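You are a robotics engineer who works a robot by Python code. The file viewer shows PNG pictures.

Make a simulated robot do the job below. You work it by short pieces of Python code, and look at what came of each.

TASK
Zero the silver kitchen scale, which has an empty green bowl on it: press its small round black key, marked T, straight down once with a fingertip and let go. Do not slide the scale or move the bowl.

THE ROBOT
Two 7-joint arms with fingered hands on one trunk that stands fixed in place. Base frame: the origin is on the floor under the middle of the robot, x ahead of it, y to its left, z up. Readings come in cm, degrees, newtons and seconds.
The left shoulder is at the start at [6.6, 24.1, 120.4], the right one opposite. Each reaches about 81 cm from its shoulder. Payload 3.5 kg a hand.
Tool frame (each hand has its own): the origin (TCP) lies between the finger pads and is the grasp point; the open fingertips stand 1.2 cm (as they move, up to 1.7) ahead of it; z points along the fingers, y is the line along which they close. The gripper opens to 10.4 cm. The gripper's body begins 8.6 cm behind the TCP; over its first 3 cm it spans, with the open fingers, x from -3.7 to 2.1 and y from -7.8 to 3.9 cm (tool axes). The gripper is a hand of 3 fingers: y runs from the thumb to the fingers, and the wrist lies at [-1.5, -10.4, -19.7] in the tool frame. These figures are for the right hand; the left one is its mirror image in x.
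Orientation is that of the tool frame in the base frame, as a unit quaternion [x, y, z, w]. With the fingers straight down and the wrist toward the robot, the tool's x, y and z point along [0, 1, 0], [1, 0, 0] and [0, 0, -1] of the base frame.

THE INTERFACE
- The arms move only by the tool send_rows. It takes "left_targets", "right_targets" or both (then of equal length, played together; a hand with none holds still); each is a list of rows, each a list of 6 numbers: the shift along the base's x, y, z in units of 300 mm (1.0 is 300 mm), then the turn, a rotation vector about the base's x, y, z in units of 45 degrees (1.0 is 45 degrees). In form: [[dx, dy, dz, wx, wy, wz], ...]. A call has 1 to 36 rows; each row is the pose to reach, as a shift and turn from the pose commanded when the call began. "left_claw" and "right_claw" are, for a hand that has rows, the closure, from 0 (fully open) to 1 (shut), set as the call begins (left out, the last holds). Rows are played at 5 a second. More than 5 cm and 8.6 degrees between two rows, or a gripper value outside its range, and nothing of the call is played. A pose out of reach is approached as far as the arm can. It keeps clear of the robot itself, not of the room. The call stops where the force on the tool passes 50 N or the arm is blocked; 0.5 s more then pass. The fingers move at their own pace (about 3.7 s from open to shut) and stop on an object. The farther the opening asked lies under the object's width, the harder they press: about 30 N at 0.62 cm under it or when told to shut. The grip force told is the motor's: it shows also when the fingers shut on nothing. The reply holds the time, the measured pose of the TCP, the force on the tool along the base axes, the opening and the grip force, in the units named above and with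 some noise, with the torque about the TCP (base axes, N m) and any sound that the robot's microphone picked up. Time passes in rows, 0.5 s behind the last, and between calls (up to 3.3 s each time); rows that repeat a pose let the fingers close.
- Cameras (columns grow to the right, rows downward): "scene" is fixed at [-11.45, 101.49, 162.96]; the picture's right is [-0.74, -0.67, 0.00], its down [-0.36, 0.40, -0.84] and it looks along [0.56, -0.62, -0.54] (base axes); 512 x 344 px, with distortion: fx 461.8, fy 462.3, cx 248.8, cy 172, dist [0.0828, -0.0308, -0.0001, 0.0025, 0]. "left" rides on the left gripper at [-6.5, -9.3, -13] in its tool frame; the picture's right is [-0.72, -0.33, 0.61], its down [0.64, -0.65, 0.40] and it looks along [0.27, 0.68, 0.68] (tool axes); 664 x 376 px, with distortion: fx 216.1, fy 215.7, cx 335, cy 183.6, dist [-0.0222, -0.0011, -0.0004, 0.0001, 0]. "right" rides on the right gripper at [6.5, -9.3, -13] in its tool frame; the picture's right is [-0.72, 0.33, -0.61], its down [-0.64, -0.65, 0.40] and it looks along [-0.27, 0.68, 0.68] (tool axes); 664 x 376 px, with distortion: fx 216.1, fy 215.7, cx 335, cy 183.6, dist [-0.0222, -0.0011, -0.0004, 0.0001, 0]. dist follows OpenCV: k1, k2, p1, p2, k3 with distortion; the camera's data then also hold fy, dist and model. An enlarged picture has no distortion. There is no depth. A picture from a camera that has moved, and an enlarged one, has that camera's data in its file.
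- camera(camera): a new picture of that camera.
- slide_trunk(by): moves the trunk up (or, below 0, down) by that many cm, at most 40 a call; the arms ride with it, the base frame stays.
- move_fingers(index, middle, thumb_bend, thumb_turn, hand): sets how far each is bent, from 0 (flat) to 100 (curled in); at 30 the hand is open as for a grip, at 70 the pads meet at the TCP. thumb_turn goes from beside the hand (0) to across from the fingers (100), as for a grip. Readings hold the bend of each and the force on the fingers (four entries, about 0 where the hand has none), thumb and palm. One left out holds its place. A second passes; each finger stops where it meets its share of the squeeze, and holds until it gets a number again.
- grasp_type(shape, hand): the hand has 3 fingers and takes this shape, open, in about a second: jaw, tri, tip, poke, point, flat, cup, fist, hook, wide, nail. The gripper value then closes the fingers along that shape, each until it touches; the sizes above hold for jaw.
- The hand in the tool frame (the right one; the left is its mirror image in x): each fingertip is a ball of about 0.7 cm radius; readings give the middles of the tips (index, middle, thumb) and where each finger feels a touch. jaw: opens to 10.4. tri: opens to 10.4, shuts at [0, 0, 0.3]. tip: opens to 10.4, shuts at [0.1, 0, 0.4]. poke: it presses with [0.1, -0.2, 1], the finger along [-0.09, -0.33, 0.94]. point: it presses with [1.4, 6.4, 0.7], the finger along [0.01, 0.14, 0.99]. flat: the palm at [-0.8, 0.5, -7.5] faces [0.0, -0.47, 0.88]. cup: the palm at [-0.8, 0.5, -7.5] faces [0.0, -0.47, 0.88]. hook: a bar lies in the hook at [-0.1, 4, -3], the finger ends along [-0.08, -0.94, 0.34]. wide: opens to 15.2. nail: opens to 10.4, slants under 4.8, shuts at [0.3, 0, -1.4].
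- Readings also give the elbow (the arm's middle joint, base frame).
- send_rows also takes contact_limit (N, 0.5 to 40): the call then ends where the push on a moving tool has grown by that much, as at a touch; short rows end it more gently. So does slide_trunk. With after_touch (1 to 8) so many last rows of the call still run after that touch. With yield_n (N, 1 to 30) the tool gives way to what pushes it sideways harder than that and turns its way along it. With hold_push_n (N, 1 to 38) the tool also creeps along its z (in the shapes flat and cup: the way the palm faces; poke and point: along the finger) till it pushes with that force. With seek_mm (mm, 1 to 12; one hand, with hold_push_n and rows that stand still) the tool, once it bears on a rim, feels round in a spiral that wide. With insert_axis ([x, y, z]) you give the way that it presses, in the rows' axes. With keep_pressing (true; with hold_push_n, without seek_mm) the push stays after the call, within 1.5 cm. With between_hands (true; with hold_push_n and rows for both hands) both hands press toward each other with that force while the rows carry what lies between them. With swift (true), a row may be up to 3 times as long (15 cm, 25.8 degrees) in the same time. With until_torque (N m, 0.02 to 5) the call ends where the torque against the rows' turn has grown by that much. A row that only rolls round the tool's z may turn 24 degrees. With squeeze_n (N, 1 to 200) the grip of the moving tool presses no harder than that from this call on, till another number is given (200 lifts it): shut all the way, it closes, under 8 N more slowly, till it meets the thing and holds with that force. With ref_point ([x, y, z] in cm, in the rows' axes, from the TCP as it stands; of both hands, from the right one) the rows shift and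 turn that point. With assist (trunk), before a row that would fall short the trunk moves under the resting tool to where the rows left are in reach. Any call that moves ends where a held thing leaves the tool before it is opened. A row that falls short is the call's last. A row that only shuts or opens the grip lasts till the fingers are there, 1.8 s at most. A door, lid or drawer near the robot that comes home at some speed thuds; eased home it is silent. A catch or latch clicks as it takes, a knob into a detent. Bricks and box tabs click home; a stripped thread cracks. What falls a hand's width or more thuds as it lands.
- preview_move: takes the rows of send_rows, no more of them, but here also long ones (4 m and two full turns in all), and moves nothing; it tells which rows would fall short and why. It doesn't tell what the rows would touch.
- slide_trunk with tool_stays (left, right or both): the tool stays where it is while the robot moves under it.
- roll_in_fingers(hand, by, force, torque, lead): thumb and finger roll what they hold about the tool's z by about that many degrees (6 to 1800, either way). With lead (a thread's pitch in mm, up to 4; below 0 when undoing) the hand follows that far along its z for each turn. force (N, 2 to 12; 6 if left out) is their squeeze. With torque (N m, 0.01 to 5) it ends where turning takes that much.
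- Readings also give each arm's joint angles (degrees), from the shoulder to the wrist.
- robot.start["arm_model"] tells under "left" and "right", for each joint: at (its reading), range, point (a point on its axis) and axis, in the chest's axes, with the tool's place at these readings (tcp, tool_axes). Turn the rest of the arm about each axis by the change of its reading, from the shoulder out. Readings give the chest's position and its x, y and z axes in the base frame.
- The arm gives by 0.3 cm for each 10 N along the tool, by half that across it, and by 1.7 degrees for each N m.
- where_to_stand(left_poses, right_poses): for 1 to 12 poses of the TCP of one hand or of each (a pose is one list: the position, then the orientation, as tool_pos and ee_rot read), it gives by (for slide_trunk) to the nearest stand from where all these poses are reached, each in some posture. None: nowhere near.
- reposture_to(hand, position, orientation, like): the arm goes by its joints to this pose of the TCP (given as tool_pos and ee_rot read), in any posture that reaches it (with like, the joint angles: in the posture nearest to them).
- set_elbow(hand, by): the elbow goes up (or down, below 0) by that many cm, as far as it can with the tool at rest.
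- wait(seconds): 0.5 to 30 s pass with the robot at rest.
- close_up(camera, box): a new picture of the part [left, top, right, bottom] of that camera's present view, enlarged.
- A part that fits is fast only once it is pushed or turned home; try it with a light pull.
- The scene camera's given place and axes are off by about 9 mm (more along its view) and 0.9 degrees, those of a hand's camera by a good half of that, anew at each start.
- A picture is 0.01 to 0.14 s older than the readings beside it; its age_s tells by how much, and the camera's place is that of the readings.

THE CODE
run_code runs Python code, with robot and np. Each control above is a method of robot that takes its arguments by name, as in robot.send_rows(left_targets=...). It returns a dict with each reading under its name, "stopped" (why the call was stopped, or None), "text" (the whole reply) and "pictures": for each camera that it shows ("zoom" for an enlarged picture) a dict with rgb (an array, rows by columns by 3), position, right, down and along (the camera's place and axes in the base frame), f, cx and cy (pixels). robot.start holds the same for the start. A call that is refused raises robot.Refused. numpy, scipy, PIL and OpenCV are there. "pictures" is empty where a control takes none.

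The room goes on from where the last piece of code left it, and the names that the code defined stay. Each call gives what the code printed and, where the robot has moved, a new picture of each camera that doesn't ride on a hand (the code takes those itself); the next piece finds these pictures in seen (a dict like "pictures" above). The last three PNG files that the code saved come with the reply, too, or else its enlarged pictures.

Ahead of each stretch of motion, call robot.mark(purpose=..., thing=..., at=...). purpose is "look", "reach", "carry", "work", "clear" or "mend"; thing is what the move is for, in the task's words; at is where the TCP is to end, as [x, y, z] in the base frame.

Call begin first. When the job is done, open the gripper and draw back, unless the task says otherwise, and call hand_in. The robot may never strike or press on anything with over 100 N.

Request:
begin()

```text
The code runs in /workdir/runs/start0.
time: 0.0
left_tool_pos: [36.75, 43.18, 113.19]
left_ee_rot: [0.707, 0.707, 0.0, 0.0]
left_ft_force: [0.0, -0.2, 1.0]
left_ft_torque: [0.04, -0.02, 0.02]
left_opening: 10.35
left_finger_force: 0.0
left_shape: jaw
left_bend: [30.0, 30.0, 30.0, 97.0]
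left_finger forces: [0.0, 0.0, 0.1, 0.0, 0.0, 0.0]
left_fingertips: [[-0.69, 5.85, 0.41], [1.1, 5.91, 0.4], [-0.06, -5.85, 0.24]]
left_joint angles: [3.3, 73.5, 45.3, 126.7, 81.9, -99.8, 24.7]
left_elbow: [8.14, 53.84, 113.48]
right_tool_pos: [47.03, 3.73, 115.25]
right_ee_rot: [0.707, 0.707, 0.0, 0.0]
right_ft_force: [-0.6, 0.5, -0.8]
right_ft_torque: [-0.02, 0.0, 0.01]
right_opening: 10.33
right_finger_force: 0.1
right_shape: jaw
right_bend: [30.0, 30.0, 30.0, 97.0]
right_finger forces: [0.1, 0.1, 0.0, 0.0, 0.0, 0.1]
right_fingertips: [[0.58, 5.81, 0.31], [-1.06, 5.95, 0.45], [-0.05, -5.91, 0.24]]
right_joint angles: [116.5, 8.1, -82.7, 97.8, -107.0, 96.8, -92.5]
right_elbow: [35.07, -25.43, 130.44]
trunk travel left (down, up): [-30.0, 45.4]
chest position: [4.52, -0.01, 120.65]
chest axes: [[0.9919, 0.0004, -0.1271], [-0.0004, 1.0, 0.0], [0.1271, 0.0001, 0.9919]]
at 0 s; pictures: scene
```

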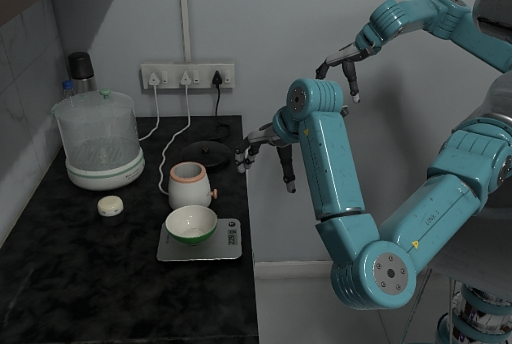

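```python
from PIL import Image
import json
print({k:v for k,v in robot.start.items() if k not in('pictures','text')})
z=robot.close_up(camera='scene',box=[150,190,260,275])
print(z['text'])
pz=z['pictures']['zoom']
print({k:v for k,v in pz.items() if k!='rgb'}, pz['rgb'].shape)
Image.fromarray(pz['rgb']).save('z.png')
L=robot.camera(camera='left'); R=robot.camera(camera='right')
pl0=L['pictures']['left']; pr0=R['pictures']['right']
for n,p in (('l',pl0),('r',pr0)):
    print({k:v for k,v in p.items() if k!='rgb'})
    Image.fromarray(p['rgb']).save(n+'.png')
```

```text
{'stopped': None, 'time': 0.0, 'left_tool_pos': [36.75, 43.18, 113.19], 'left_ee_rot': [0.707, 0.707, 0.0, 0.0], 'left_ft_force': [0.0, -0.2, 1.0], 'left_ft_torque': [0.04, -0.02, 0.02], 'left_opening': 10.35, 'left_finger_force': 0.0, 'left_shape': 'jaw', 'left_bend': [30.0, 30.0, 30.0, 97.0], 'left_finger forces': [0.0, 0.0, 0.1, 0.0, 0.0, 0.0], 'left_fingertips': [[-0.69, 5.85, 0.41], [1.1, 5.91, 0.4], [-0.06, -5.85, 0.24]], 'left_joint angles': [3.3, 73.5, 45.3, 126.7, 81.9, -99.8, 24.7], 'left_elbow': [8.14, 53.84, 113.48], 'right_tool_pos': [47.03, 3.73, 115.25], 'right_ee_rot': [0.707, 0.707, 0.0, 0.0], 'right_ft_force': [-0.6, 0.5, -0.8], 'right_ft_torque': [-0.02, 0.0, 0.01], 'right_opening': 10.33, 'right_finger_force': 0.1, 'right_shape': 'jaw', 'right_bend': [30.0, 30.0, 30.0, 97.0], 'right_finger forces': [0.1, 0.1, 0.0, 0.0, 0.0, 0.1], 'right_fingertips': [[0.58, 5.81, 0.31], [-1.06, 5.95, 0.45], [-0.05, -5.91, 0.24]], 'right_joint angles': [116.5, 8.1, -82.7, 97.8, -107.0, 96.8, -92.5], 'right_elbow': [35.07, -25.43, 130.44], 'trunk travel left (down, up)': [-30.0, 45.4], 'chest position': [4.52, -0.01, 120.65], 'chest axes': [[0.9919, 0.0004, -0.1271], [-0.0004, 1.0, 0.0], [0.1271, 0.0001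, 0.9919]], 'arm_model': {'left': {'at': [3.33, 73.53, 45.32, 126.71, 81.9, -99.83, 24.68], 'range': [[-66.0, 170.0], [-23.0, 147.0], [-147.0, 147.0], [2.0, 144.0], [-164.0, 164.0], [-115.0, 115.0], [-172.0, 172.0]], 'point': [[2.0, 17.35, 0.0], [2.0, 24.05, 0.0], [2.15, 32.73, -2.56], [4.4, 53.55, -6.46], [10.22, 52.44, 0.79], [20.08, 44.65, 14.94], [23.93, 44.65, 11.0]], 'axis': [[0.0, -1.0, 0.0], [0.9983, 0.0, 0.058], [-0.0164, -0.959, 0.283], [0.749, -0.1993, -0.6319], [-0.5212, 0.4116, -0.7476], [-0.2994, -0.9085, -0.2914], [-0.6985, 0.0007, 0.7156]], 'slides': [False, False, False, False, False, False, False], 'tcp': [32.95, 43.13, -3.3], 'tool_axes': [[0.0007, 1.0, -0.0002], [0.9919, -0.0007, 0.1271], [0.1271, -0.0003, -0.9919]]}, 'right': {'at': [116.46, 8.14, -82.73, 97.81, -106.97, 96.76, -92.49], 'range': [[-66.0, 170.0], [-23.0, 147.0], [-147.0, 147.0], [2.0, 144.0], [-164.0, 164.0], [-115.0, 115.0], [-172.0, 172.0]], 'point': [[2.0, -17.35, 0.0], [2.0, -24.05, 0.0], [10.02, -25.33, 3.99], [28.93, -25.5, 13.81], [31.02, -16.68, 16.15], [30.04, 2.1, 18.32], [33.88, 2.1, 14.38]], 'axis': [[0.0, -1.0, 0.0], [0.4456, 0.0, -0.8952], [0.8862, -0.1415, 0.4411], [-0.4581, -0.1253, 0.88], [-0.0518, 0.9921, 0.1143], [-0.7151, 0.0431, -0.6977], [0.6984, 0.0003, -0.7157]], 'slides': [False, False, False, False, False, False, False], 'tcp': [42.9, 3.62, 0.08], 'tool_axes': [[-0.0004, 1.0, 0.0], [0.9919, 0.0004, 0.127], [0.127, 0.0, -0.9919]]}}}
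4.09 times; it has an f, cx and cy of its own
{'position': array([-11.45, 101.49, 162.96]), 'right': array([-0.7408, -0.6717,  0.    ]), 'down': array([-0.3639,  0.4013, -0.8405]), 'along': array([ 0.5646, -0.6227, -0.5417]), 'f': 1889.0, 'cx': 434.6, 'cy': -73.6, 'age_s': 0.027} (346, 512, 3)
{'position': array([ 27.47,  36.73, 126.17]), 'right': array([-0.3254, -0.7192, -0.6139]), 'down': array([-0.6537,  0.6402, -0.4035]), 'along': array([ 0.6833,  0.27  , -0.6784]), 'f': 216.1, 'cx': 335.0, 'cy': 183.6, 'fy': 215.7, 'dist': array([-0.0222, -0.0011, -0.0004,  0.0001,  0.    ]), 'model': 'radial', 'age_s': 0.033}
{'position': array([ 37.87,  10.11, 128.37]), 'right': array([ 0.327 , -0.7196,  0.6126]), 'down': array([-0.6539, -0.6404, -0.403 ]), 'along': array([ 0.6823, -0.2687, -0.6799]), 'f': 216.1, 'cx': 335.0, 'cy': 183.6, 'fy': 215.7, 'dist': array([-0.0222, -0.0011, -0.0004,  0.0001,  0.    ]), 'model': 'radial', 'age_s': 0.021}
at 0 s; pictures: z.png, l.png, r.png
```

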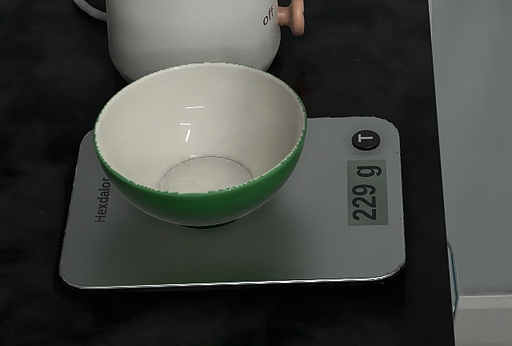

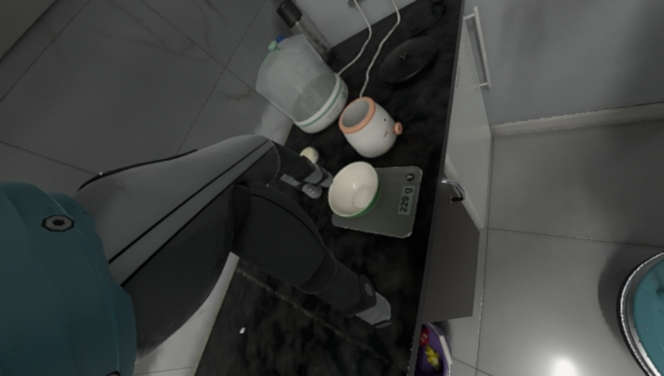

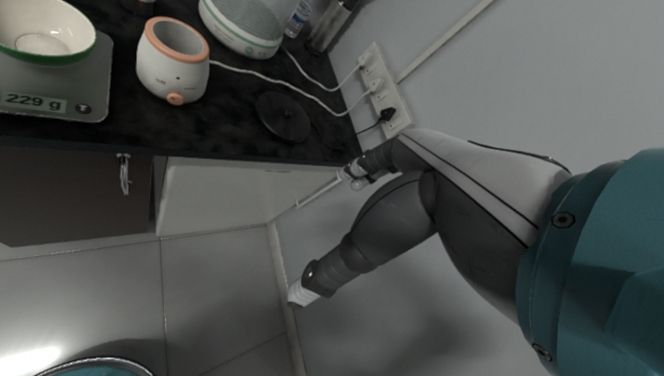

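```python
def zoom(cam,box,name):
    z=robot.close_up(camera=cam,box=box); p=z['pictures']['zoom']
    print(name,{k:v for k,v in p.items() if k!='rgb'}, p['rgb'].shape)
    Image.fromarray(p['rgb']).save(name+'.png'); return p
zs=zoom('scene',[200,205,260,250],'zs')
zl=zoom('left',[360,155,460,225],'zl')
zr=zoom('right',[30,70,130,135],'zr')
```

```text
zs {'position': array([-11.45, 101.49, 162.96]), 'right': array([-0.7408, -0.6717,  0.    ]), 'down': array([-0.3639,  0.4013, -0.8405]), 'along': array([ 0.5646, -0.6227, -0.5417]), 'f': 3559.8, 'cx': 400.9, 'cy': -254.0, 'age_s': 0.027} (346, 512, 3)
zl {'position': array([ 27.47,  36.73, 126.17]), 'right': array([-0.3254, -0.7192, -0.6139]), 'down': array([-0.6537,  0.6402, -0.4035]), 'along': array([ 0.6833,  0.27  , -0.6784]), 'f': 1151.2, 'cx': -70.7, 'cy': 153.6, 'age_s': 0.033} (377, 664, 3)
zr {'position': array([ 37.87,  10.11, 128.37]), 'right': array([ 0.327 , -0.7196,  0.6126]), 'down': array([-0.6539, -0.6404, -0.403 ]), 'along': array([ 0.6823, -0.2687, -0.6799]), 'f': 1134.9, 'cx': 1739.7, 'cy': 637.8, 'age_s': 0.021} (377, 664, 3)
at 0 s; pictures: zs.png, zl.png, zr.png
```

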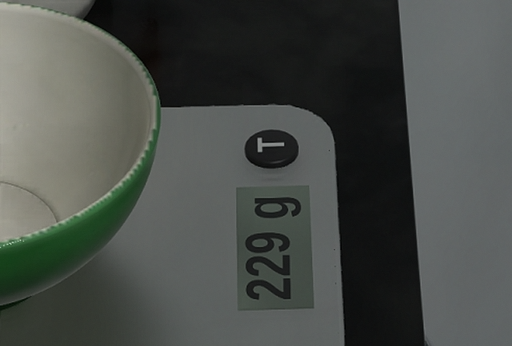

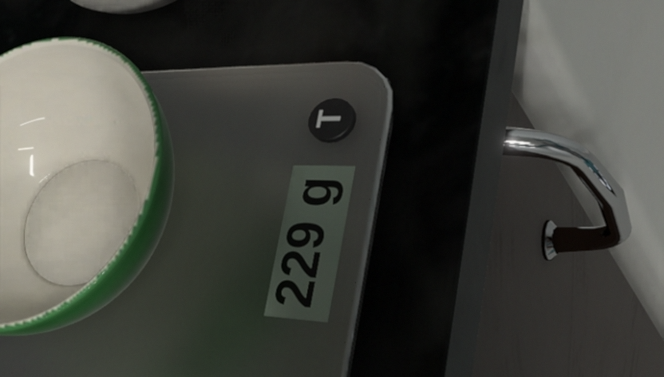

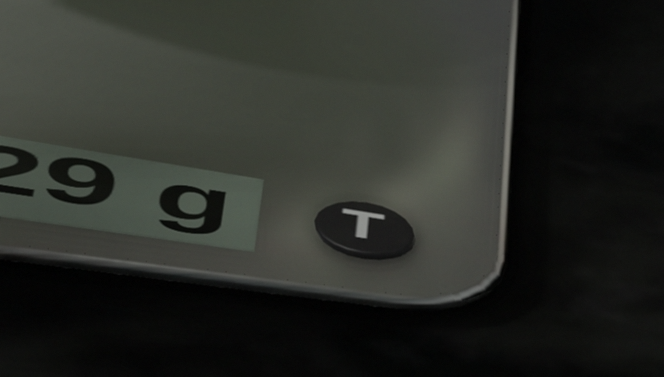

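```python
np.set_printoptions(precision=2,suppress=True)
def ray(p,u,v):
    d=np.array(p['along'])+np.array(p['right'])*(u-p['cx'])/p['f']+np.array(p['down'])*(v-p['cy'])/p.get('fy',p['f'])
    return np.array(p['position'],float),d/np.linalg.norm(d)
def tri(rs):
    A=np.zeros((3,3));b=np.zeros(3)
    for o,d in rs:
        M=np.eye(3)-np.outer(d,d);A+=M;b+=M@o
    x=np.linalg.solve(A,b)
    return x,[round(float(np.linalg.norm(np.cross(x-o,d))),2) for o,d in rs]
def atz(r,z): return r[0]+r[1]*(z-r[0][2])/r[1][2]
def proj(p,x):
    d=np.array(x)-p['position']; z=d@p['along']
    return np.array([p['cx']+p['f']*(d@p['right'])/z,p['cy']+p.get('fy',p['f'])*(d@p['down'])/z])
pts={'key':[(271.5,146.5),(330.5,118.5),(364,226)],'d_tr':[(236,186.5),(293,165),(263.5,179)],'d_br':[(308.5,186),(355,166),(254,250.5)]}
for k,v in pts.items():
    rs=[ray(p,*uv) for p,uv in zip((zs,zl,zr),v)]
    print(k,tri(rs),'LR',tri(rs[1:]),'SL',tri(rs[:2]),'SR',tri([rs[0],rs[2]]))
for k,v in {'d_tl':[(238.5,310),(264,316)],'d_bl':[(314,308),(328,321.5)]}.items():
    print(k,tri([ray(p,*uv) for p,uv in zip((zs,zl),v)]))
```

```text
key (array([53.73, 36.47, 87.87]), [0.33, 0.55, 0.68]) LR (array([54.32, 36.88, 86.98]), [0.51, 0.51]) SL (array([52.89, 36.74, 88.45]), [0.11, 0.11]) SR (array([53.94, 36.27, 88.04]), [0.44, 0.44])
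d_tr (array([53.26, 38.62, 87.72]), [0.33, 0.58, 0.68]) LR (array([53.88, 39.12, 86.73]), [0.51, 0.51]) SL (array([52.41, 38.88, 88.32]), [0.13, 0.13]) SR (array([53.5 , 38.4 , 87.88]), [0.43, 0.43])
d_br (array([51.59, 36.95, 87.67]), [0.33, 0.56, 0.69]) LR (array([52.13, 37.37, 86.77]), [0.52, 0.52]) SL (array([50.77, 37.21, 88.25]), [0.11, 0.11]) SR (array([51.82, 36.75, 87.82]), [0.45, 0.45])
d_tl (array([48.2 , 43.04, 88.29]), [0.14, 0.14])
d_bl (array([46.6 , 41.34, 88.23]), [0.13, 0.13])
at 0 s; pictures: none, as the robot has not moved
```

```python
from scipy.optimize import least_squares
rim_s=[(94,135),(200,64),(307,120),(200,196),(120,93),(280,82),(120,177),(280,167)]
rim_l=[(60,39),(130,68),(160,150),(135,240),(70,305),(5,328)]
def res(q):
    o=[]
    for p,L_ in ((pz,rim_s),(zl,rim_l)):
        for uv in L_:
            x=atz(ray(p,*uv),q[2]); o.append(np.hypot(x[0]-q[0],x[1]-q[1])-q[3])
    return o
s=least_squares(res,[58,45,94,6]); print(s.x,np.array(s.fun))
for uv in [(398,117),(407,277),(58,288),(85,125)]: print('scale corner',atz(ray(pz,*uv),87.8))
for uv in [(300,18),(190,60)]: print('warmer',atz(ray(pz,*uv),90))
print(robot.preview_move(left_targets=[[17/30,-6.6/30,-18/30,0,0,0],[17/30,-6.6/30,-25/30,0,0,0]])['text'])
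z=zoom('scene',[140,100,330,280],'zs2')
```

```text
[56.14 46.95 93.76  6.13] [ 0.12  0.06 -0.09 -0.14  0.08 -0.1  -0.07 -0.26 -0.16 -0.06  0.17  0.32
  0.15 -0.03]
scale corner [53.6  33.21 87.8 ]
scale corner [43.26 43.49 87.8 ]
scale corner [57.3  57.42 87.8 ]
scale corner [67.69 47.07 87.8 ]
warmer [63.67 31.92 90.  ]
warmer [65.59 39.91 90.  ]
every row is in reach
left fingertips at the last pose, as now bent (base frame): [[59.6, 35.9, 87.9], [59.7, 37.6, 87.8], [47.9, 36.5, 88.0]]
zs2 {'position': array([-11.45, 101.49, 162.96]), 'right': array([-0.74, -0.67,  0.  ]), 'down': array([-0.36,  0.4 , -0.84]), 'along': array([ 0.56, -0.62, -0.54]), 'f': 890.7, 'cx': 282.6, 'cy': 138.4, 'age_s': 0.027} (346, 512, 3)
at 0 s; pictures: scene, zs2.png
```

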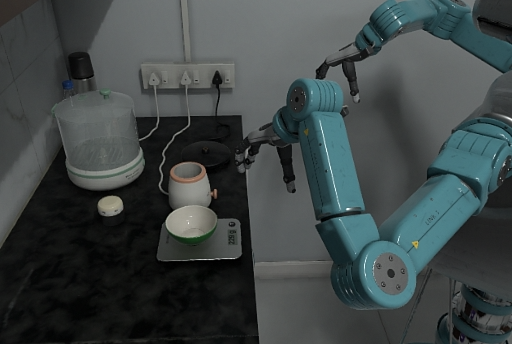

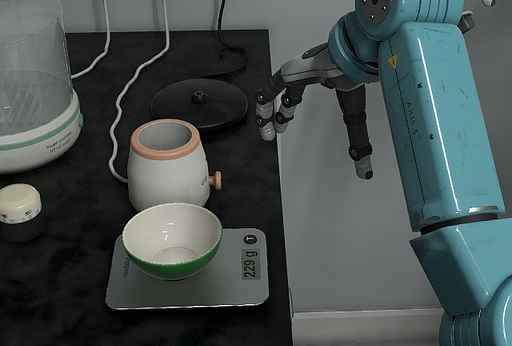

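```python
key=np.array([53.7,36.6,87.8])
robot.mark(purpose='reach',thing='T key of the kitchen scale',at=[53.9,36.7,93.5])
r=robot.grasp_type(shape='poke',hand='left')
print(r['text'])
p=robot.camera(camera='left')['pictures']['left']; Image.fromarray(p['rgb']).save('l.png')
z=zoom('scene',[200,100,330,220],'zs2')
```

```text
time: 1.6
left_tool_pos: [36.77, 43.16, 113.2]
left_ee_rot: [0.707, 0.707, 0.0, 0.0]
left_ft_force: [-0.6, 0.2, 0.0]
left_ft_torque: [0.01, 0.02, 0.02]
left_opening: 0.02
left_finger_force: 0.1
left_shape: poke
left_bend: [68.0, 90.0, 100.0, 94.0]
left_finger forces: [0.0, 0.1, 0.0, 0.2, 0.0, 0.0]
left_fingertips: [[-0.13, 0.64, 0.49], [0.9, -0.3, -4.13], [-1.05, 0.18, -3.88]]
left_joint angles: [3.3, 73.5, 45.3, 126.7, 81.9, -99.8, 24.7]
left_elbow: [8.2, 53.55, 113.41]
right_tool_pos: [47.03, 3.73, 115.25]
right_ee_rot: [0.707, 0.707, 0.0, 0.0]
right_ft_force: [0.0, 0.0, -0.2]
right_ft_torque: [-0.02, 0.0, -0.01]
right_opening: 10.33
right_finger_force: 0.1
right_shape: jaw
right_bend: [30.0, 30.0, 30.0, 97.0]
right_finger forces: [0.1, 0.0, 0.1, 0.0, 0.0, 0.0]
right_fingertips: [[0.58, 5.81, 0.31], [-1.06, 5.95, 0.45], [-0.05, -5.91, 0.24]]
right_joint angles: [116.5, 8.1, -82.7, 97.8, -107.0, 96.7, -92.5]
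right_elbow: [35.07, -25.43, 130.44]
trunk travel left (down, up): [-30.0, 45.4]
chest position: [4.52, -0.01, 120.65]
chest axes: [[0.9919, 0.0, -0.1271], [0.0, 1.0, 0.0], [0.1271, 0.0, 0.9919]]
zs2 {'position': array([-11.45, 101.49, 162.96]), 'right': array([-0.74, -0.67,  0.  ]), 'down': array([-0.36,  0.4 , -0.84]), 'along': array([ 0.56, -0.62, -0.54]), 'f': 1333.4, 'cx': 209.7, 'cy': 207.2, 'age_s': 0.025} (346, 512, 3)
at 2 s; pictures: scene, l.png, zs2.png
```

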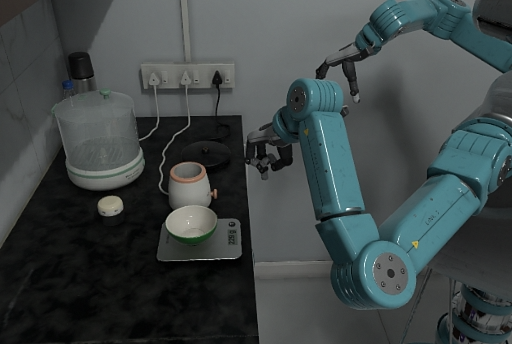

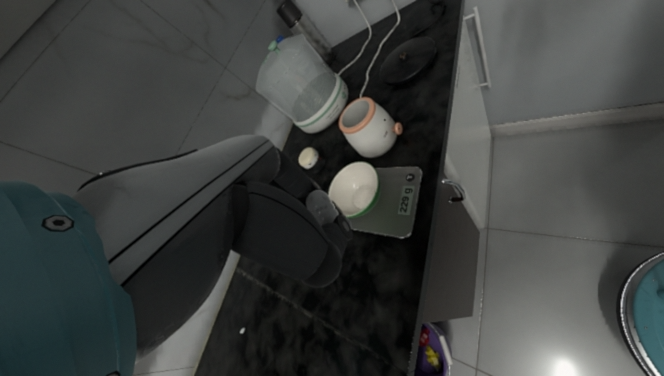

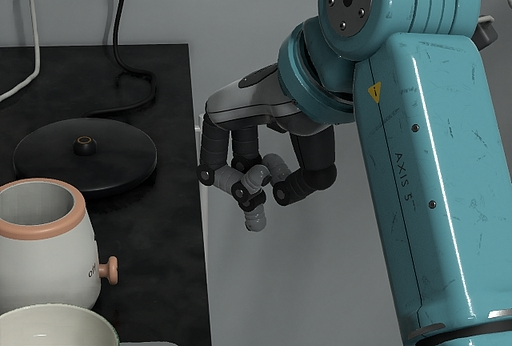

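```python
c=robot.camera(camera='left'); print(c.keys()); print(c['text'])
z=zoom('scene',[240,145,300,190],'zs2')
for t in ([-0.13,0.64,0.49],[-0.1,-0.2,1],[-0.1,0,0.35]):
    w=np.array([36.77,43.16,113.2])+np.array([t[1],t[0],-t[2]]); print(w,proj(z,w))
print(robot.preview_move(left_targets=[[0,0,0,0,0,0]])['text'])
```

```text
dict_keys(['stopped', 'text', 'taken', 'pictures'])
taken
zs2 {'position': array([-11.45, 101.49, 162.96]), 'right': array([-0.74, -0.67,  0.  ]), 'down': array([-0.36,  0.4 , -0.84]), 'along': array([ 0.56, -0.62, -0.54]), 'f': 3553.4, 'cx': 93.3, 'cy': 207.3, 'age_s': 0.025} (346, 512, 3)
[ 37.41  43.03 112.71] [212.98 246.06]
[ 36.57  43.06 112.2 ] [236.78 275.3 ]
[ 36.77  43.06 112.85] [231.36 251.24]
every row is in reach
left fingertips at the last pose, as now bent (base frame): [[37.4, 43.0, 112.7], [36.5, 44.0, 117.4], [36.9, 42.0, 117.1]]
at 2 s; pictures: scene, zs2.png
```

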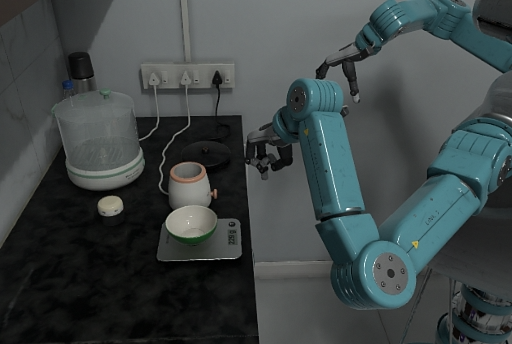

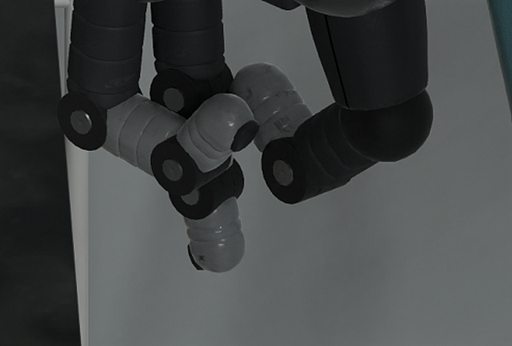

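```python
tipoff=np.array([0.64,-0.13,-0.49])
key=np.array([53.6,36.45,87.9])
cmd=np.array([36.75,43.18,113.19])
goal=key+np.array([0,0,3.7])-tipoff
robot.mark(purpose='reach',thing='T key of the kitchen scale',at=goal.round(1).tolist())
def rows(d,n):
    s=(1-np.cos(np.pi*np.arange(1,n+1)/n))/2
    return [list(np.array(d)*k/30)+[0,0,0] for k in s]
r=robot.send_rows(left_targets=rows(goal-cmd,14)); cmd=goal
print(r['text'])
zs3=zoom('scene',[200,195,260,240],'zs')
zr3=zoom('right',[30,60,130,125],'zr')
zl3=zoom('left',[300,150,440,250],'zl')
```

```text
time: 4.8
left_tool_pos: [52.98, 36.45, 92.16]
left_ee_rot: [0.708, 0.706, 0.0, 0.0]
left_ft_force: [0.7, 0.7, -1.1]
left_ft_torque: [-0.03, -0.04, 0.02]
left_opening: 0.02
left_finger_force: 0.1
left_shape: poke
left_bend: [71.0, 93.0, 100.0, 100.0]
left_finger forces: [0.0, 0.0, 0.1, 0.0, 0.0, 0.1]
left_fingertips: [[-0.27, 0.01, 0.36], [0.87, -0.35, -4.71], [-0.63, -0.36, -4.13]]
left_joint angles: [-49.0, 122.2, 27.1, 105.9, 56.0, -29.8, 69.2]
left_elbow: [22.51, 48.86, 127.62]
right_tool_pos: [47.02, 3.73, 115.25]
right_ee_rot: [0.706, 0.708, 0.0, 0.0]
right_ft_force: [0.0, -0.2, 0.6]
right_ft_torque: [-0.03, -0.01, -0.01]
right_opening: 10.33
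right_finger_force: 0.0
right_shape: jaw
right_bend: [30.0, 30.0, 30.0, 97.0]
right_finger forces: [0.1, 0.1, 0.1, 0.1, 0.1, 0.0]
right_fingertips: [[0.58, 5.81, 0.31], [-1.06, 5.95, 0.45], [-0.05, -5.91, 0.24]]
right_joint angles: [116.5, 8.1, -82.7, 97.8, -107.0, 96.7, -92.5]
right_elbow: [34.98, -25.59, 130.48]
left joints allow a turn about the tool's z of: [10.0, -90.0]
trunk travel left (down, up): [-30.0, 45.4]
chest position: [4.51, -0.01, 120.66]
chest axes: [[0.9919, 0.0, -0.1271], [0.0, 1.0, 0.0], [0.1271, 0.0, 0.9919]]
zs {'position': array([-11.45, 101.49, 162.96]), 'right': array([-0.74, -0.67,  0.  ]), 'down': array([-0.36,  0.4 , -0.84]), 'along': array([ 0.56, -0.62, -0.54]), 'f': 3559.8, 'cx': 400.9, 'cy': -177.3, 'age_s': 0.021} (346, 512, 3)
zr {'position': array([ 37.87,  10.11, 128.37]), 'right': array([ 0.33, -0.72,  0.61]), 'down': array([-0.65, -0.64, -0.4 ]), 'along': array([ 0.68, -0.27, -0.68]), 'f': 1124.7, 'cx': 1729.0, 'cy': 689.0, 'age_s': 0.016} (377, 664, 3)
zl {'position': array([ 43.67,  30.01, 105.12]), 'right': array([-0.33, -0.72, -0.61]), 'down': array([-0.65,  0.64, -0.4 ]), 'along': array([ 0.68,  0.27, -0.68]), 'f': 806.3, 'cx': 200.0, 'cy': 126.2, 'age_s': 0.027} (377, 664, 3)
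at 5 s; pictures: scene, zs.png, zr.png, zl.png
```

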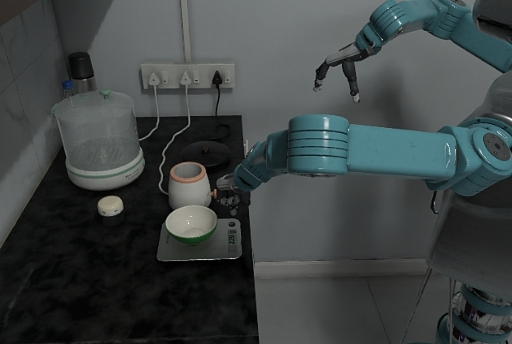

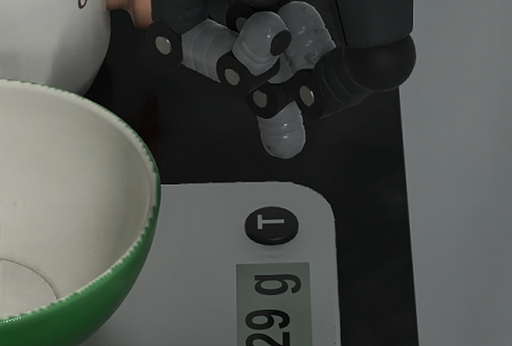

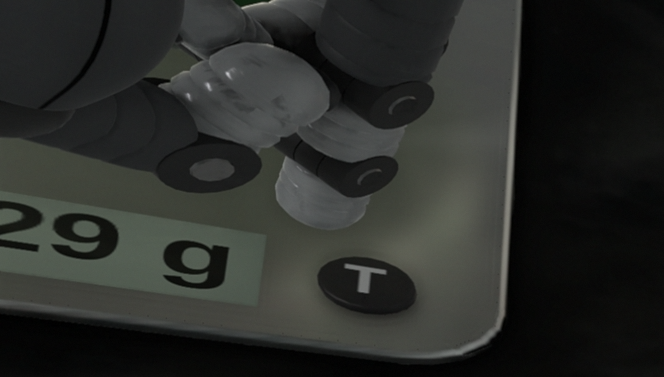

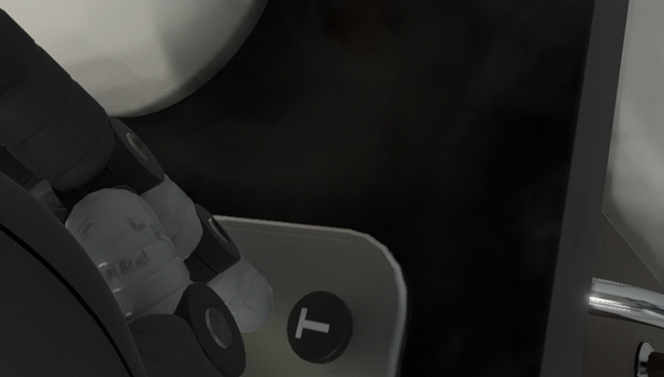

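```python
import cv2
from scipy.spatial.transform import Rotation as Ro
def ball(r): return np.array(r['left_tool_pos'])+Ro.from_quat(r['left_ee_rot']).apply(r['left_fingertips'][0])
b=ball(r); print(b)
def outline(p,c,rad):
    d=c-p['position']; d/=np.linalg.norm(d); u=np.cross(d,[0,0,1]);u/=np.linalg.norm(u);v=np.cross(d,u)
    return np.array([proj(p,c+rad*(np.cos(t)*u+np.sin(t)*v)) for t in np.linspace(0,2*np.pi,40)])
for n,p in (('zs',zs3),('zr',zr3),('zl',zl3)):
    print(n,proj(p,b))
    im=cv2.resize((255*(p['rgb']/255.)**0.7).astype(np.uint8),None,fx=2,fy=2,interpolation=cv2.INTER_CUBIC)
    for q in outline(p,b,0.7): cv2.circle(im,tuple(int(x) for x in q*2),1,(255,0,0),-1)
    Image.fromarray(im).save(n+'.png')
rs=[ray(zs3,271.5,223),ray(zr3,366.5,281),ray(zl3,318,325),ray(zl,330.5,118.5)]
print(tri(rs)); print('LL',tri(rs[2:])); print('SL',tri([rs[0],rs[2]]))
```

```text
[52.99 36.18 91.8 ]
zs [281.79 135.31]
zr [282.92 216.27]
zl [231.78 279.71]
(array([53.6 , 36.47, 87.83]), [0.27, 0.84, 0.43, 0.43])
LL (array([53.6 , 36.7 , 87.07]), [0.07, 0.07])
SL (array([53.18, 36.39, 88.03]), [0.17, 0.17])
at 5 s; pictures: zs.png, zr.png, zl.png
```

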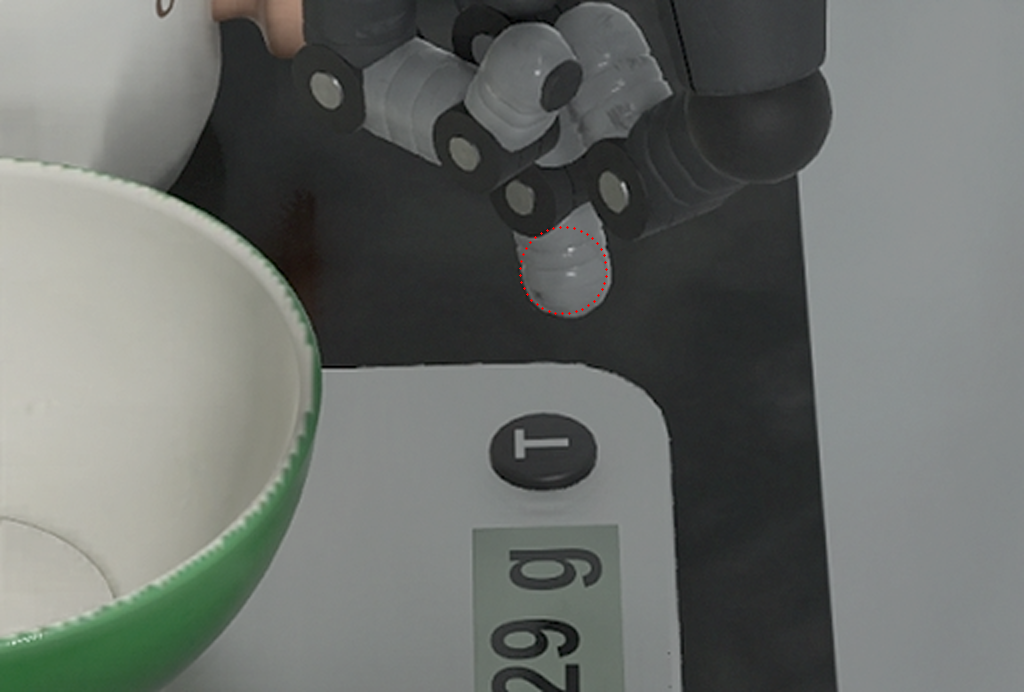

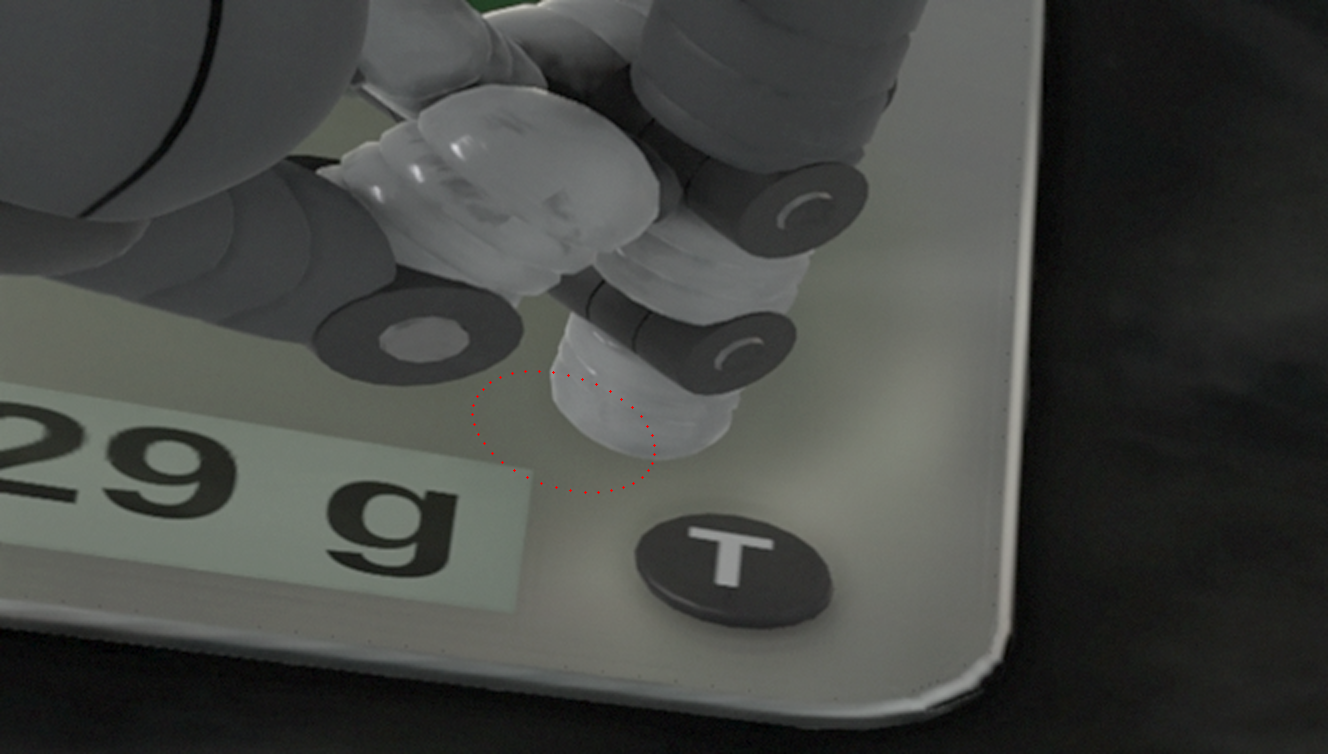

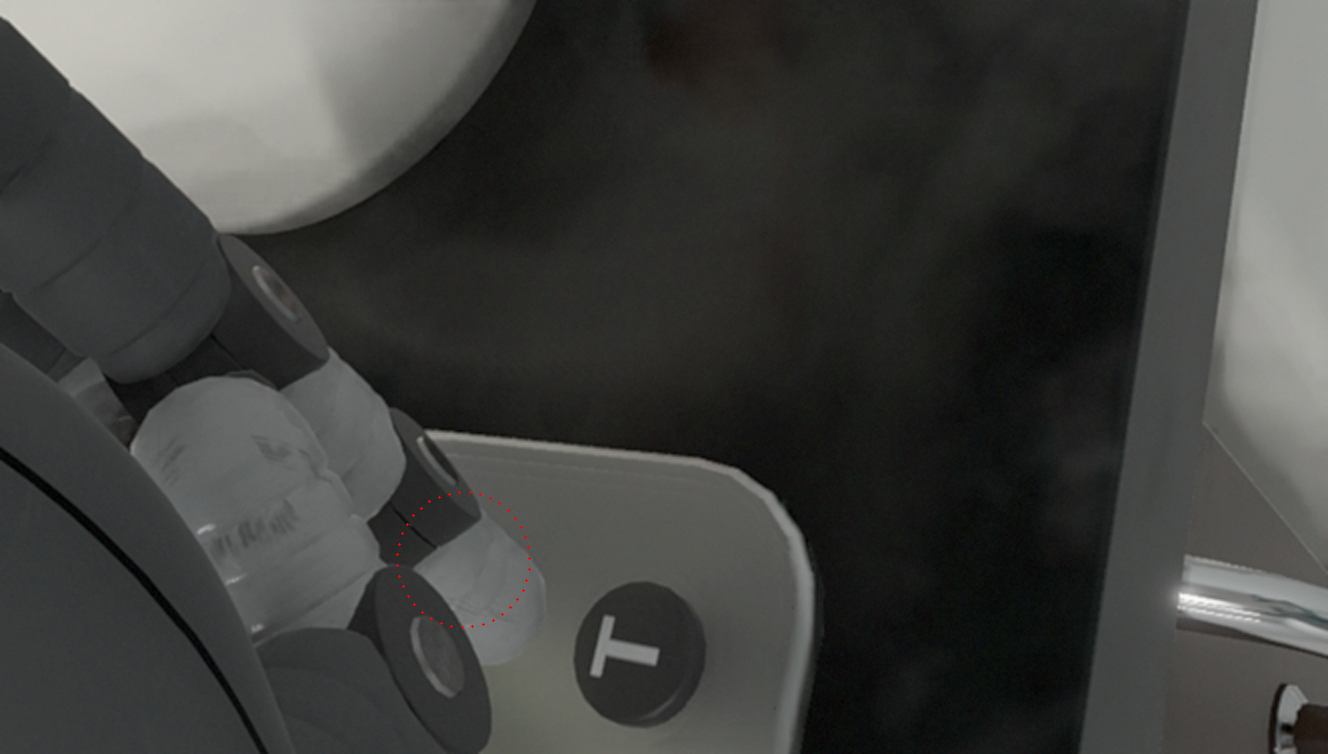

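```python
obs=[(zs3,(283.3,137),(271.5,223)),(zr3,(320.5,199),(366.5,281)),(zl3,(239.5,298),(318,325))]
for mode in ('shift','turn'):
    rs=[]
    for p,bu,ku in obs:
        o,d=ray(p,*bu); ok,dk=ray(p,*ku)
        if mode=='shift':
            e=(b-o)-((b-o)@d)*d; rs.append((ok+e,dk))
        else:
            t=(b-o)/np.linalg.norm(b-o); rs.append((ok,Ro.from_rotvec(np.cross(d,t)).apply(dk)))
    print(mode,tri(rs),tri(rs[:2]),tri([rs[0],rs[2]]))
print(cmd, r['left_tool_pos'])
print(robot.preview_move(left_targets=[[0.4/30,0.3/30,-1.5/30,0,0,0],[0.4/30,0.3/30,-4/30,0,0,0]])['text'])
```

```text
shift (array([53.47, 36.33, 88.05]), [0.01, 0.05, 0.05]) (array([53.47, 36.36, 88.07]), [0.02, 0.02]) (array([53.49, 36.31, 88.01]), [0.02, 0.02])
turn (array([53.47, 36.32, 88.06]), [0.02, 0.06, 0.07]) (array([53.44, 36.36, 88.08]), [0.01, 0.01]) (array([53.54, 36.29, 88.  ]), [0.02, 0.02])
[52.96 36.58 92.09] [52.98, 36.45, 92.16]
every row is in reach
left fingertips at the last pose, as now bent (base frame): [[53.5, 36.5, 87.8], [53.1, 37.7, 92.8], [53.2, 36.2, 92.2]]
at 5 s; pictures: scene
```

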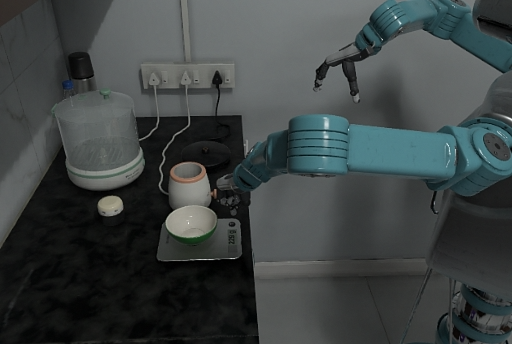

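```python
key=np.array([53.48,36.33,88.05])
d=np.array([0.5,0.13,-2.45])
robot.mark(purpose='reach',thing='T key of the kitchen scale',at=(np.array(r['left_tool_pos'])+d).round(1).tolist())
r=robot.send_rows(left_targets=rows(d,4))
print({k:r[k] for k in('stopped','left_tool_pos','left_ee_rot','left_ft_force','left_bend','left_fingertips','left_finger forces')}); print(ball(r),ball(r)-key)
zs4=zoom('scene',[200,195,260,240],'zs')
zr4=zoom('right',[30,60,130,125],'zr')
zl4=zoom('left',[300,180,420,270],'zl')
```

```text
{'stopped': None, 'left_tool_pos': [53.62, 36.62, 89.64], 'left_ee_rot': [0.707, 0.707, 0.0, 0.0], 'left_ft_force': [0.3, -0.6, -0.9], 'left_bend': [71.0, 93.0, 100.0, 100.0], 'left_fingertips': [[-0.27, 0.01, 0.36], [0.87, -0.35, -4.71], [-0.63, -0.36, -4.13]], 'left_finger forces': [0.1, 0.0, 0.1, 0.0, 0.0, 0.0]}
[53.63 36.35 89.28] [0.15 0.02 1.23]
zs {'position': array([-11.45, 101.49, 162.96]), 'right': array([-0.74, -0.67,  0.  ]), 'down': array([-0.36,  0.4 , -0.84]), 'along': array([ 0.56, -0.62, -0.54]), 'f': 3559.8, 'cx': 400.9, 'cy': -177.3, 'age_s': 0.03} (346, 512, 3)
zr {'position': array([ 37.88,  10.11, 128.37]), 'right': array([ 0.33, -0.72,  0.61]), 'down': array([-0.65, -0.64, -0.4 ]), 'along': array([ 0.68, -0.27, -0.68]), 'f': 1124.7, 'cx': 1729.0, 'cy': 689.0, 'age_s': 0.024} (377, 664, 3)
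zl {'position': array([ 44.18,  30.18, 102.66]), 'right': array([-0.33, -0.72, -0.61]), 'down': array([-0.65,  0.64, -0.4 ]), 'along': array([ 0.68,  0.27, -0.68]), 'f': 896.1, 'cx': 227.3, 'cy': 14.9, 'age_s': 0.036} (377, 664, 3)
at 6 s; pictures: scene, zs.png, zr.png, zl.png
```

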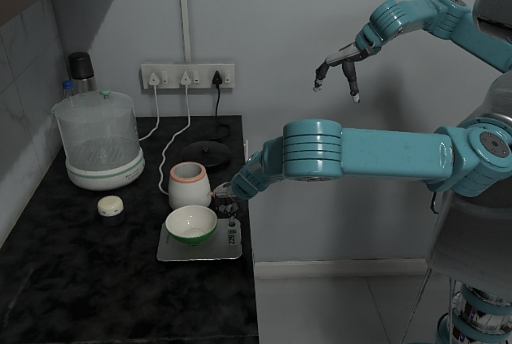

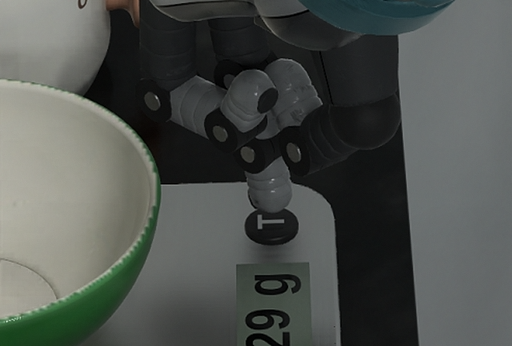

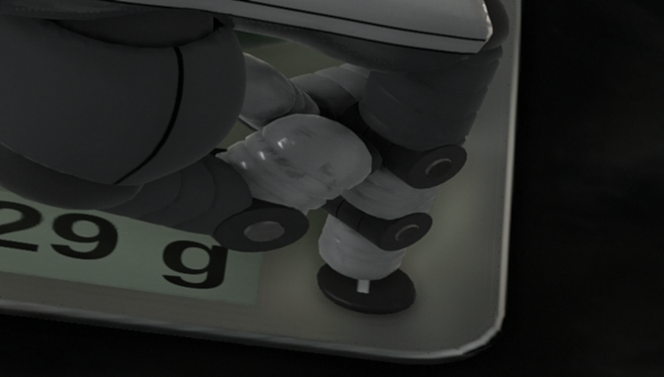

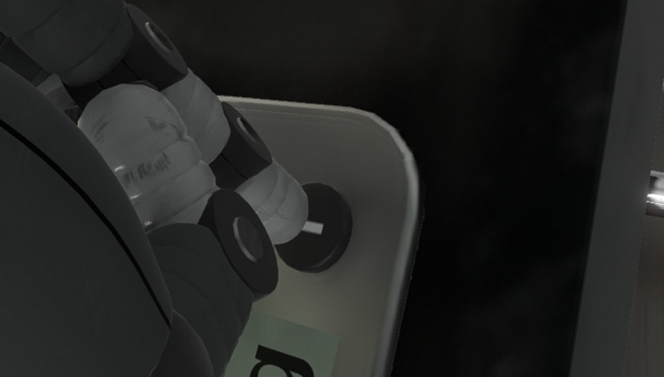

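```python
robot.mark(purpose='work',thing='T key of the kitchen scale',at=[53.6,36.6,88.8])
zz=[-0.1*i for i in range(1,16)]+[-0.0,1.2,2.0]
r=robot.send_rows(left_targets=[[0,0,z/30,0,0,0] for z in zz],contact_limit=5,after_touch=3)
print(r['text'])
zs5=zoom('scene',[150,190,260,275],'zs')
zr5=zoom('right',[0,50,130,130],'zr')
```

```text
time: 9.9
left_tool_pos: [53.45, 36.72, 92.33]
left_ee_rot: [0.707, 0.707, 0.0, 0.0]
left_ft_force: [0.4, -0.8, -0.9]
left_ft_torque: [-0.01, 0.01, 0.02]
left_opening: 0.02
left_finger_force: 0.1
left_shape: poke
left_bend: [71.0, 93.0, 100.0, 100.0]
left_finger forces: [0.0, 0.0, 0.0, 0.0, 0.0, 0.0]
left_fingertips: [[-0.27, 0.01, 0.36], [0.87, -0.35, -4.71], [-0.63, -0.36, -4.13]]
left_joint angles: [-48.9, 123.2, 26.7, 104.6, 57.6, -28.9, 68.4]
left_elbow: [22.27, 48.48, 128.04]
right_tool_pos: [47.02, 3.72, 115.25]
right_ee_rot: [0.707, 0.707, 0.0, 0.0]
right_ft_force: [-0.3, 0.3, 0.9]
right_ft_torque: [-0.01, -0.01, 0.02]
right_opening: 10.33
right_finger_force: 0.0
right_shape: jaw
right_bend: [30.0, 30.0, 30.0, 97.0]
right_finger forces: [0.0, 0.1, 0.1, 0.1, 0.1, 0.1]
right_fingertips: [[0.58, 5.81, 0.31], [-1.06, 5.95, 0.45], [-0.05, -5.91, 0.24]]
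right_joint angles: [116.5, 8.1, -82.7, 97.8, -107.0, 96.7, -92.5]
right_elbow: [34.84, -25.48, 130.77]
left joints allow a turn about the tool's z of: [10.0, -90.0]
a touch in row 12; it went on from row 16
trunk travel left (down, up): [-30.0, 45.4]
chest position: [4.51, -0.01, 120.66]
chest axes: [[0.9919, 0.0, -0.127], [0.0, 1.0, 0.0], [0.127, 0.0, 0.9919]]
heard: click
zs {'position': array([-11.45, 101.49, 162.96]), 'right': array([-0.74, -0.67,  0.  ]), 'down': array([-0.36,  0.4 , -0.84]), 'along': array([ 0.56, -0.62, -0.54]), 'f': 1889.0, 'cx': 434.6, 'cy': -73.6, 'age_s': 0.042} (346, 512, 3)
zr {'position': array([ 37.87,  10.11, 128.38]), 'right': array([ 0.33, -0.72,  0.61]), 'down': array([-0.65, -0.64, -0.4 ]), 'along': array([ 0.68, -0.27, -0.68]), 'f': 892.4, 'cx': 1522.6, 'cy': 603.5, 'age_s': 0.037} (377, 664, 3)
at 10 s; pictures: scene, zs.png, zr.png
```

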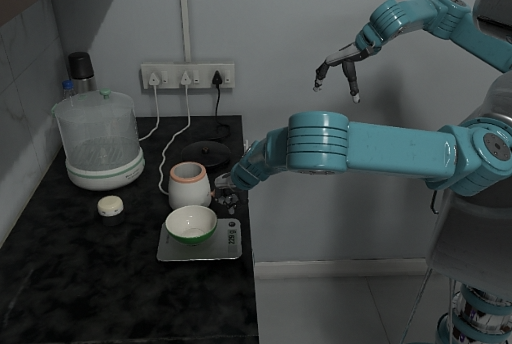

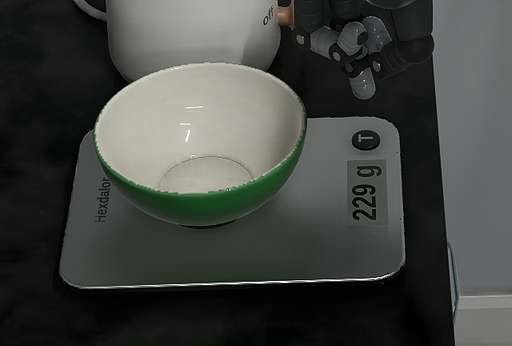

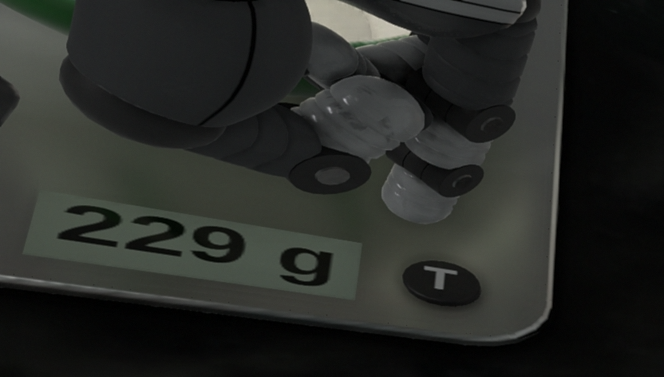

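```python
w=robot.wait(seconds=1.5); print(w['time'],[l for l in w['text'].split('\n') if 'heard' in l])
zs5=zoom('scene',[150,190,260,275],'zs')
```

```text
11.4 []
zs {'position': array([-11.45, 101.49, 162.96]), 'right': array([-0.74, -0.67,  0.  ]), 'down': array([-0.36,  0.4 , -0.84]), 'along': array([ 0.56, -0.62, -0.54]), 'f': 1889.0, 'cx': 434.6, 'cy': -73.6, 'age_s': 0.041} (346, 512, 3)
at 11 s; pictures: scene, zs.png
```

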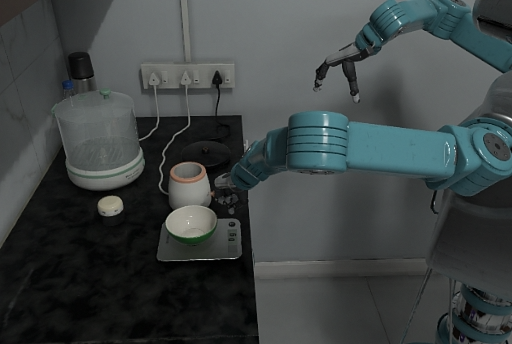

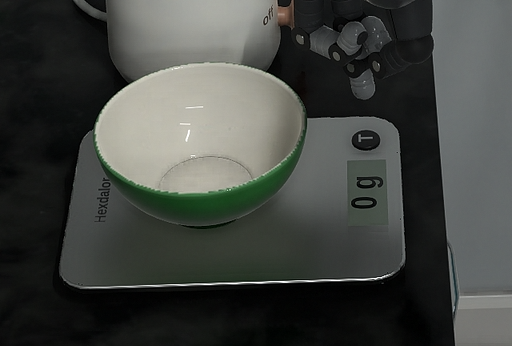

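```python
d=np.array([-9,1,17.])
robot.mark(purpose='clear',thing='T key of the kitchen scale',at=(np.array(r['left_tool_pos'])+d).round(1).tolist())
r=robot.send_rows(left_targets=rows(d,10)); print(r['stopped'],r['left_tool_pos'])
r=robot.grasp_type(shape='jaw',hand='left'); print(r['stopped'],r['left_opening'],[l for l in r['text'].split('\n') if 'heard' in l])
zs6=zoom('scene',[150,190,260,275],'zs')
Image.fromarray(np.hstack([pz['rgb'],zs6['rgb']])).save('zs.png')
```

```text
None [44.57, 37.67, 109.41]
None 9.68 []
zs {'position': array([-11.45, 101.49, 162.96]), 'right': array([-0.74, -0.67,  0.  ]), 'down': array([-0.36,  0.4 , -0.84]), 'along': array([ 0.56, -0.62, -0.54]), 'f': 1889.0, 'cx': 434.6, 'cy': -73.6, 'age_s': 0.04} (346, 512, 3)
at 15 s; pictures: scene, zs.png
```

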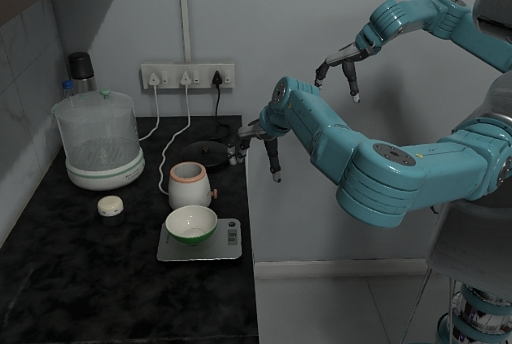

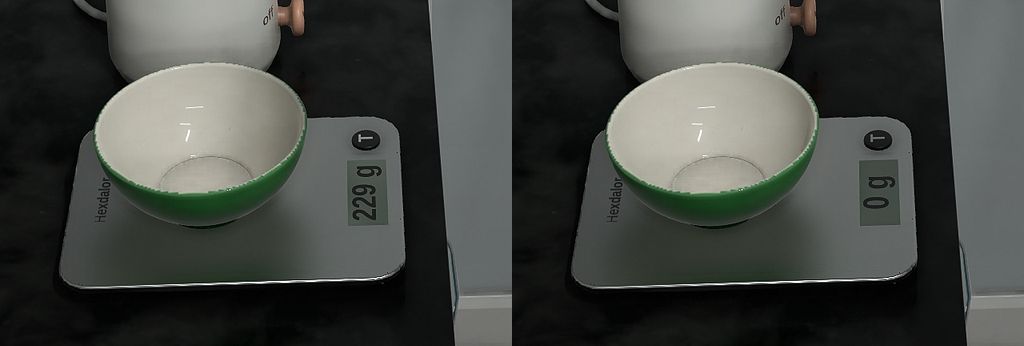

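Request:
hand_in()

```text
Handed in.
```

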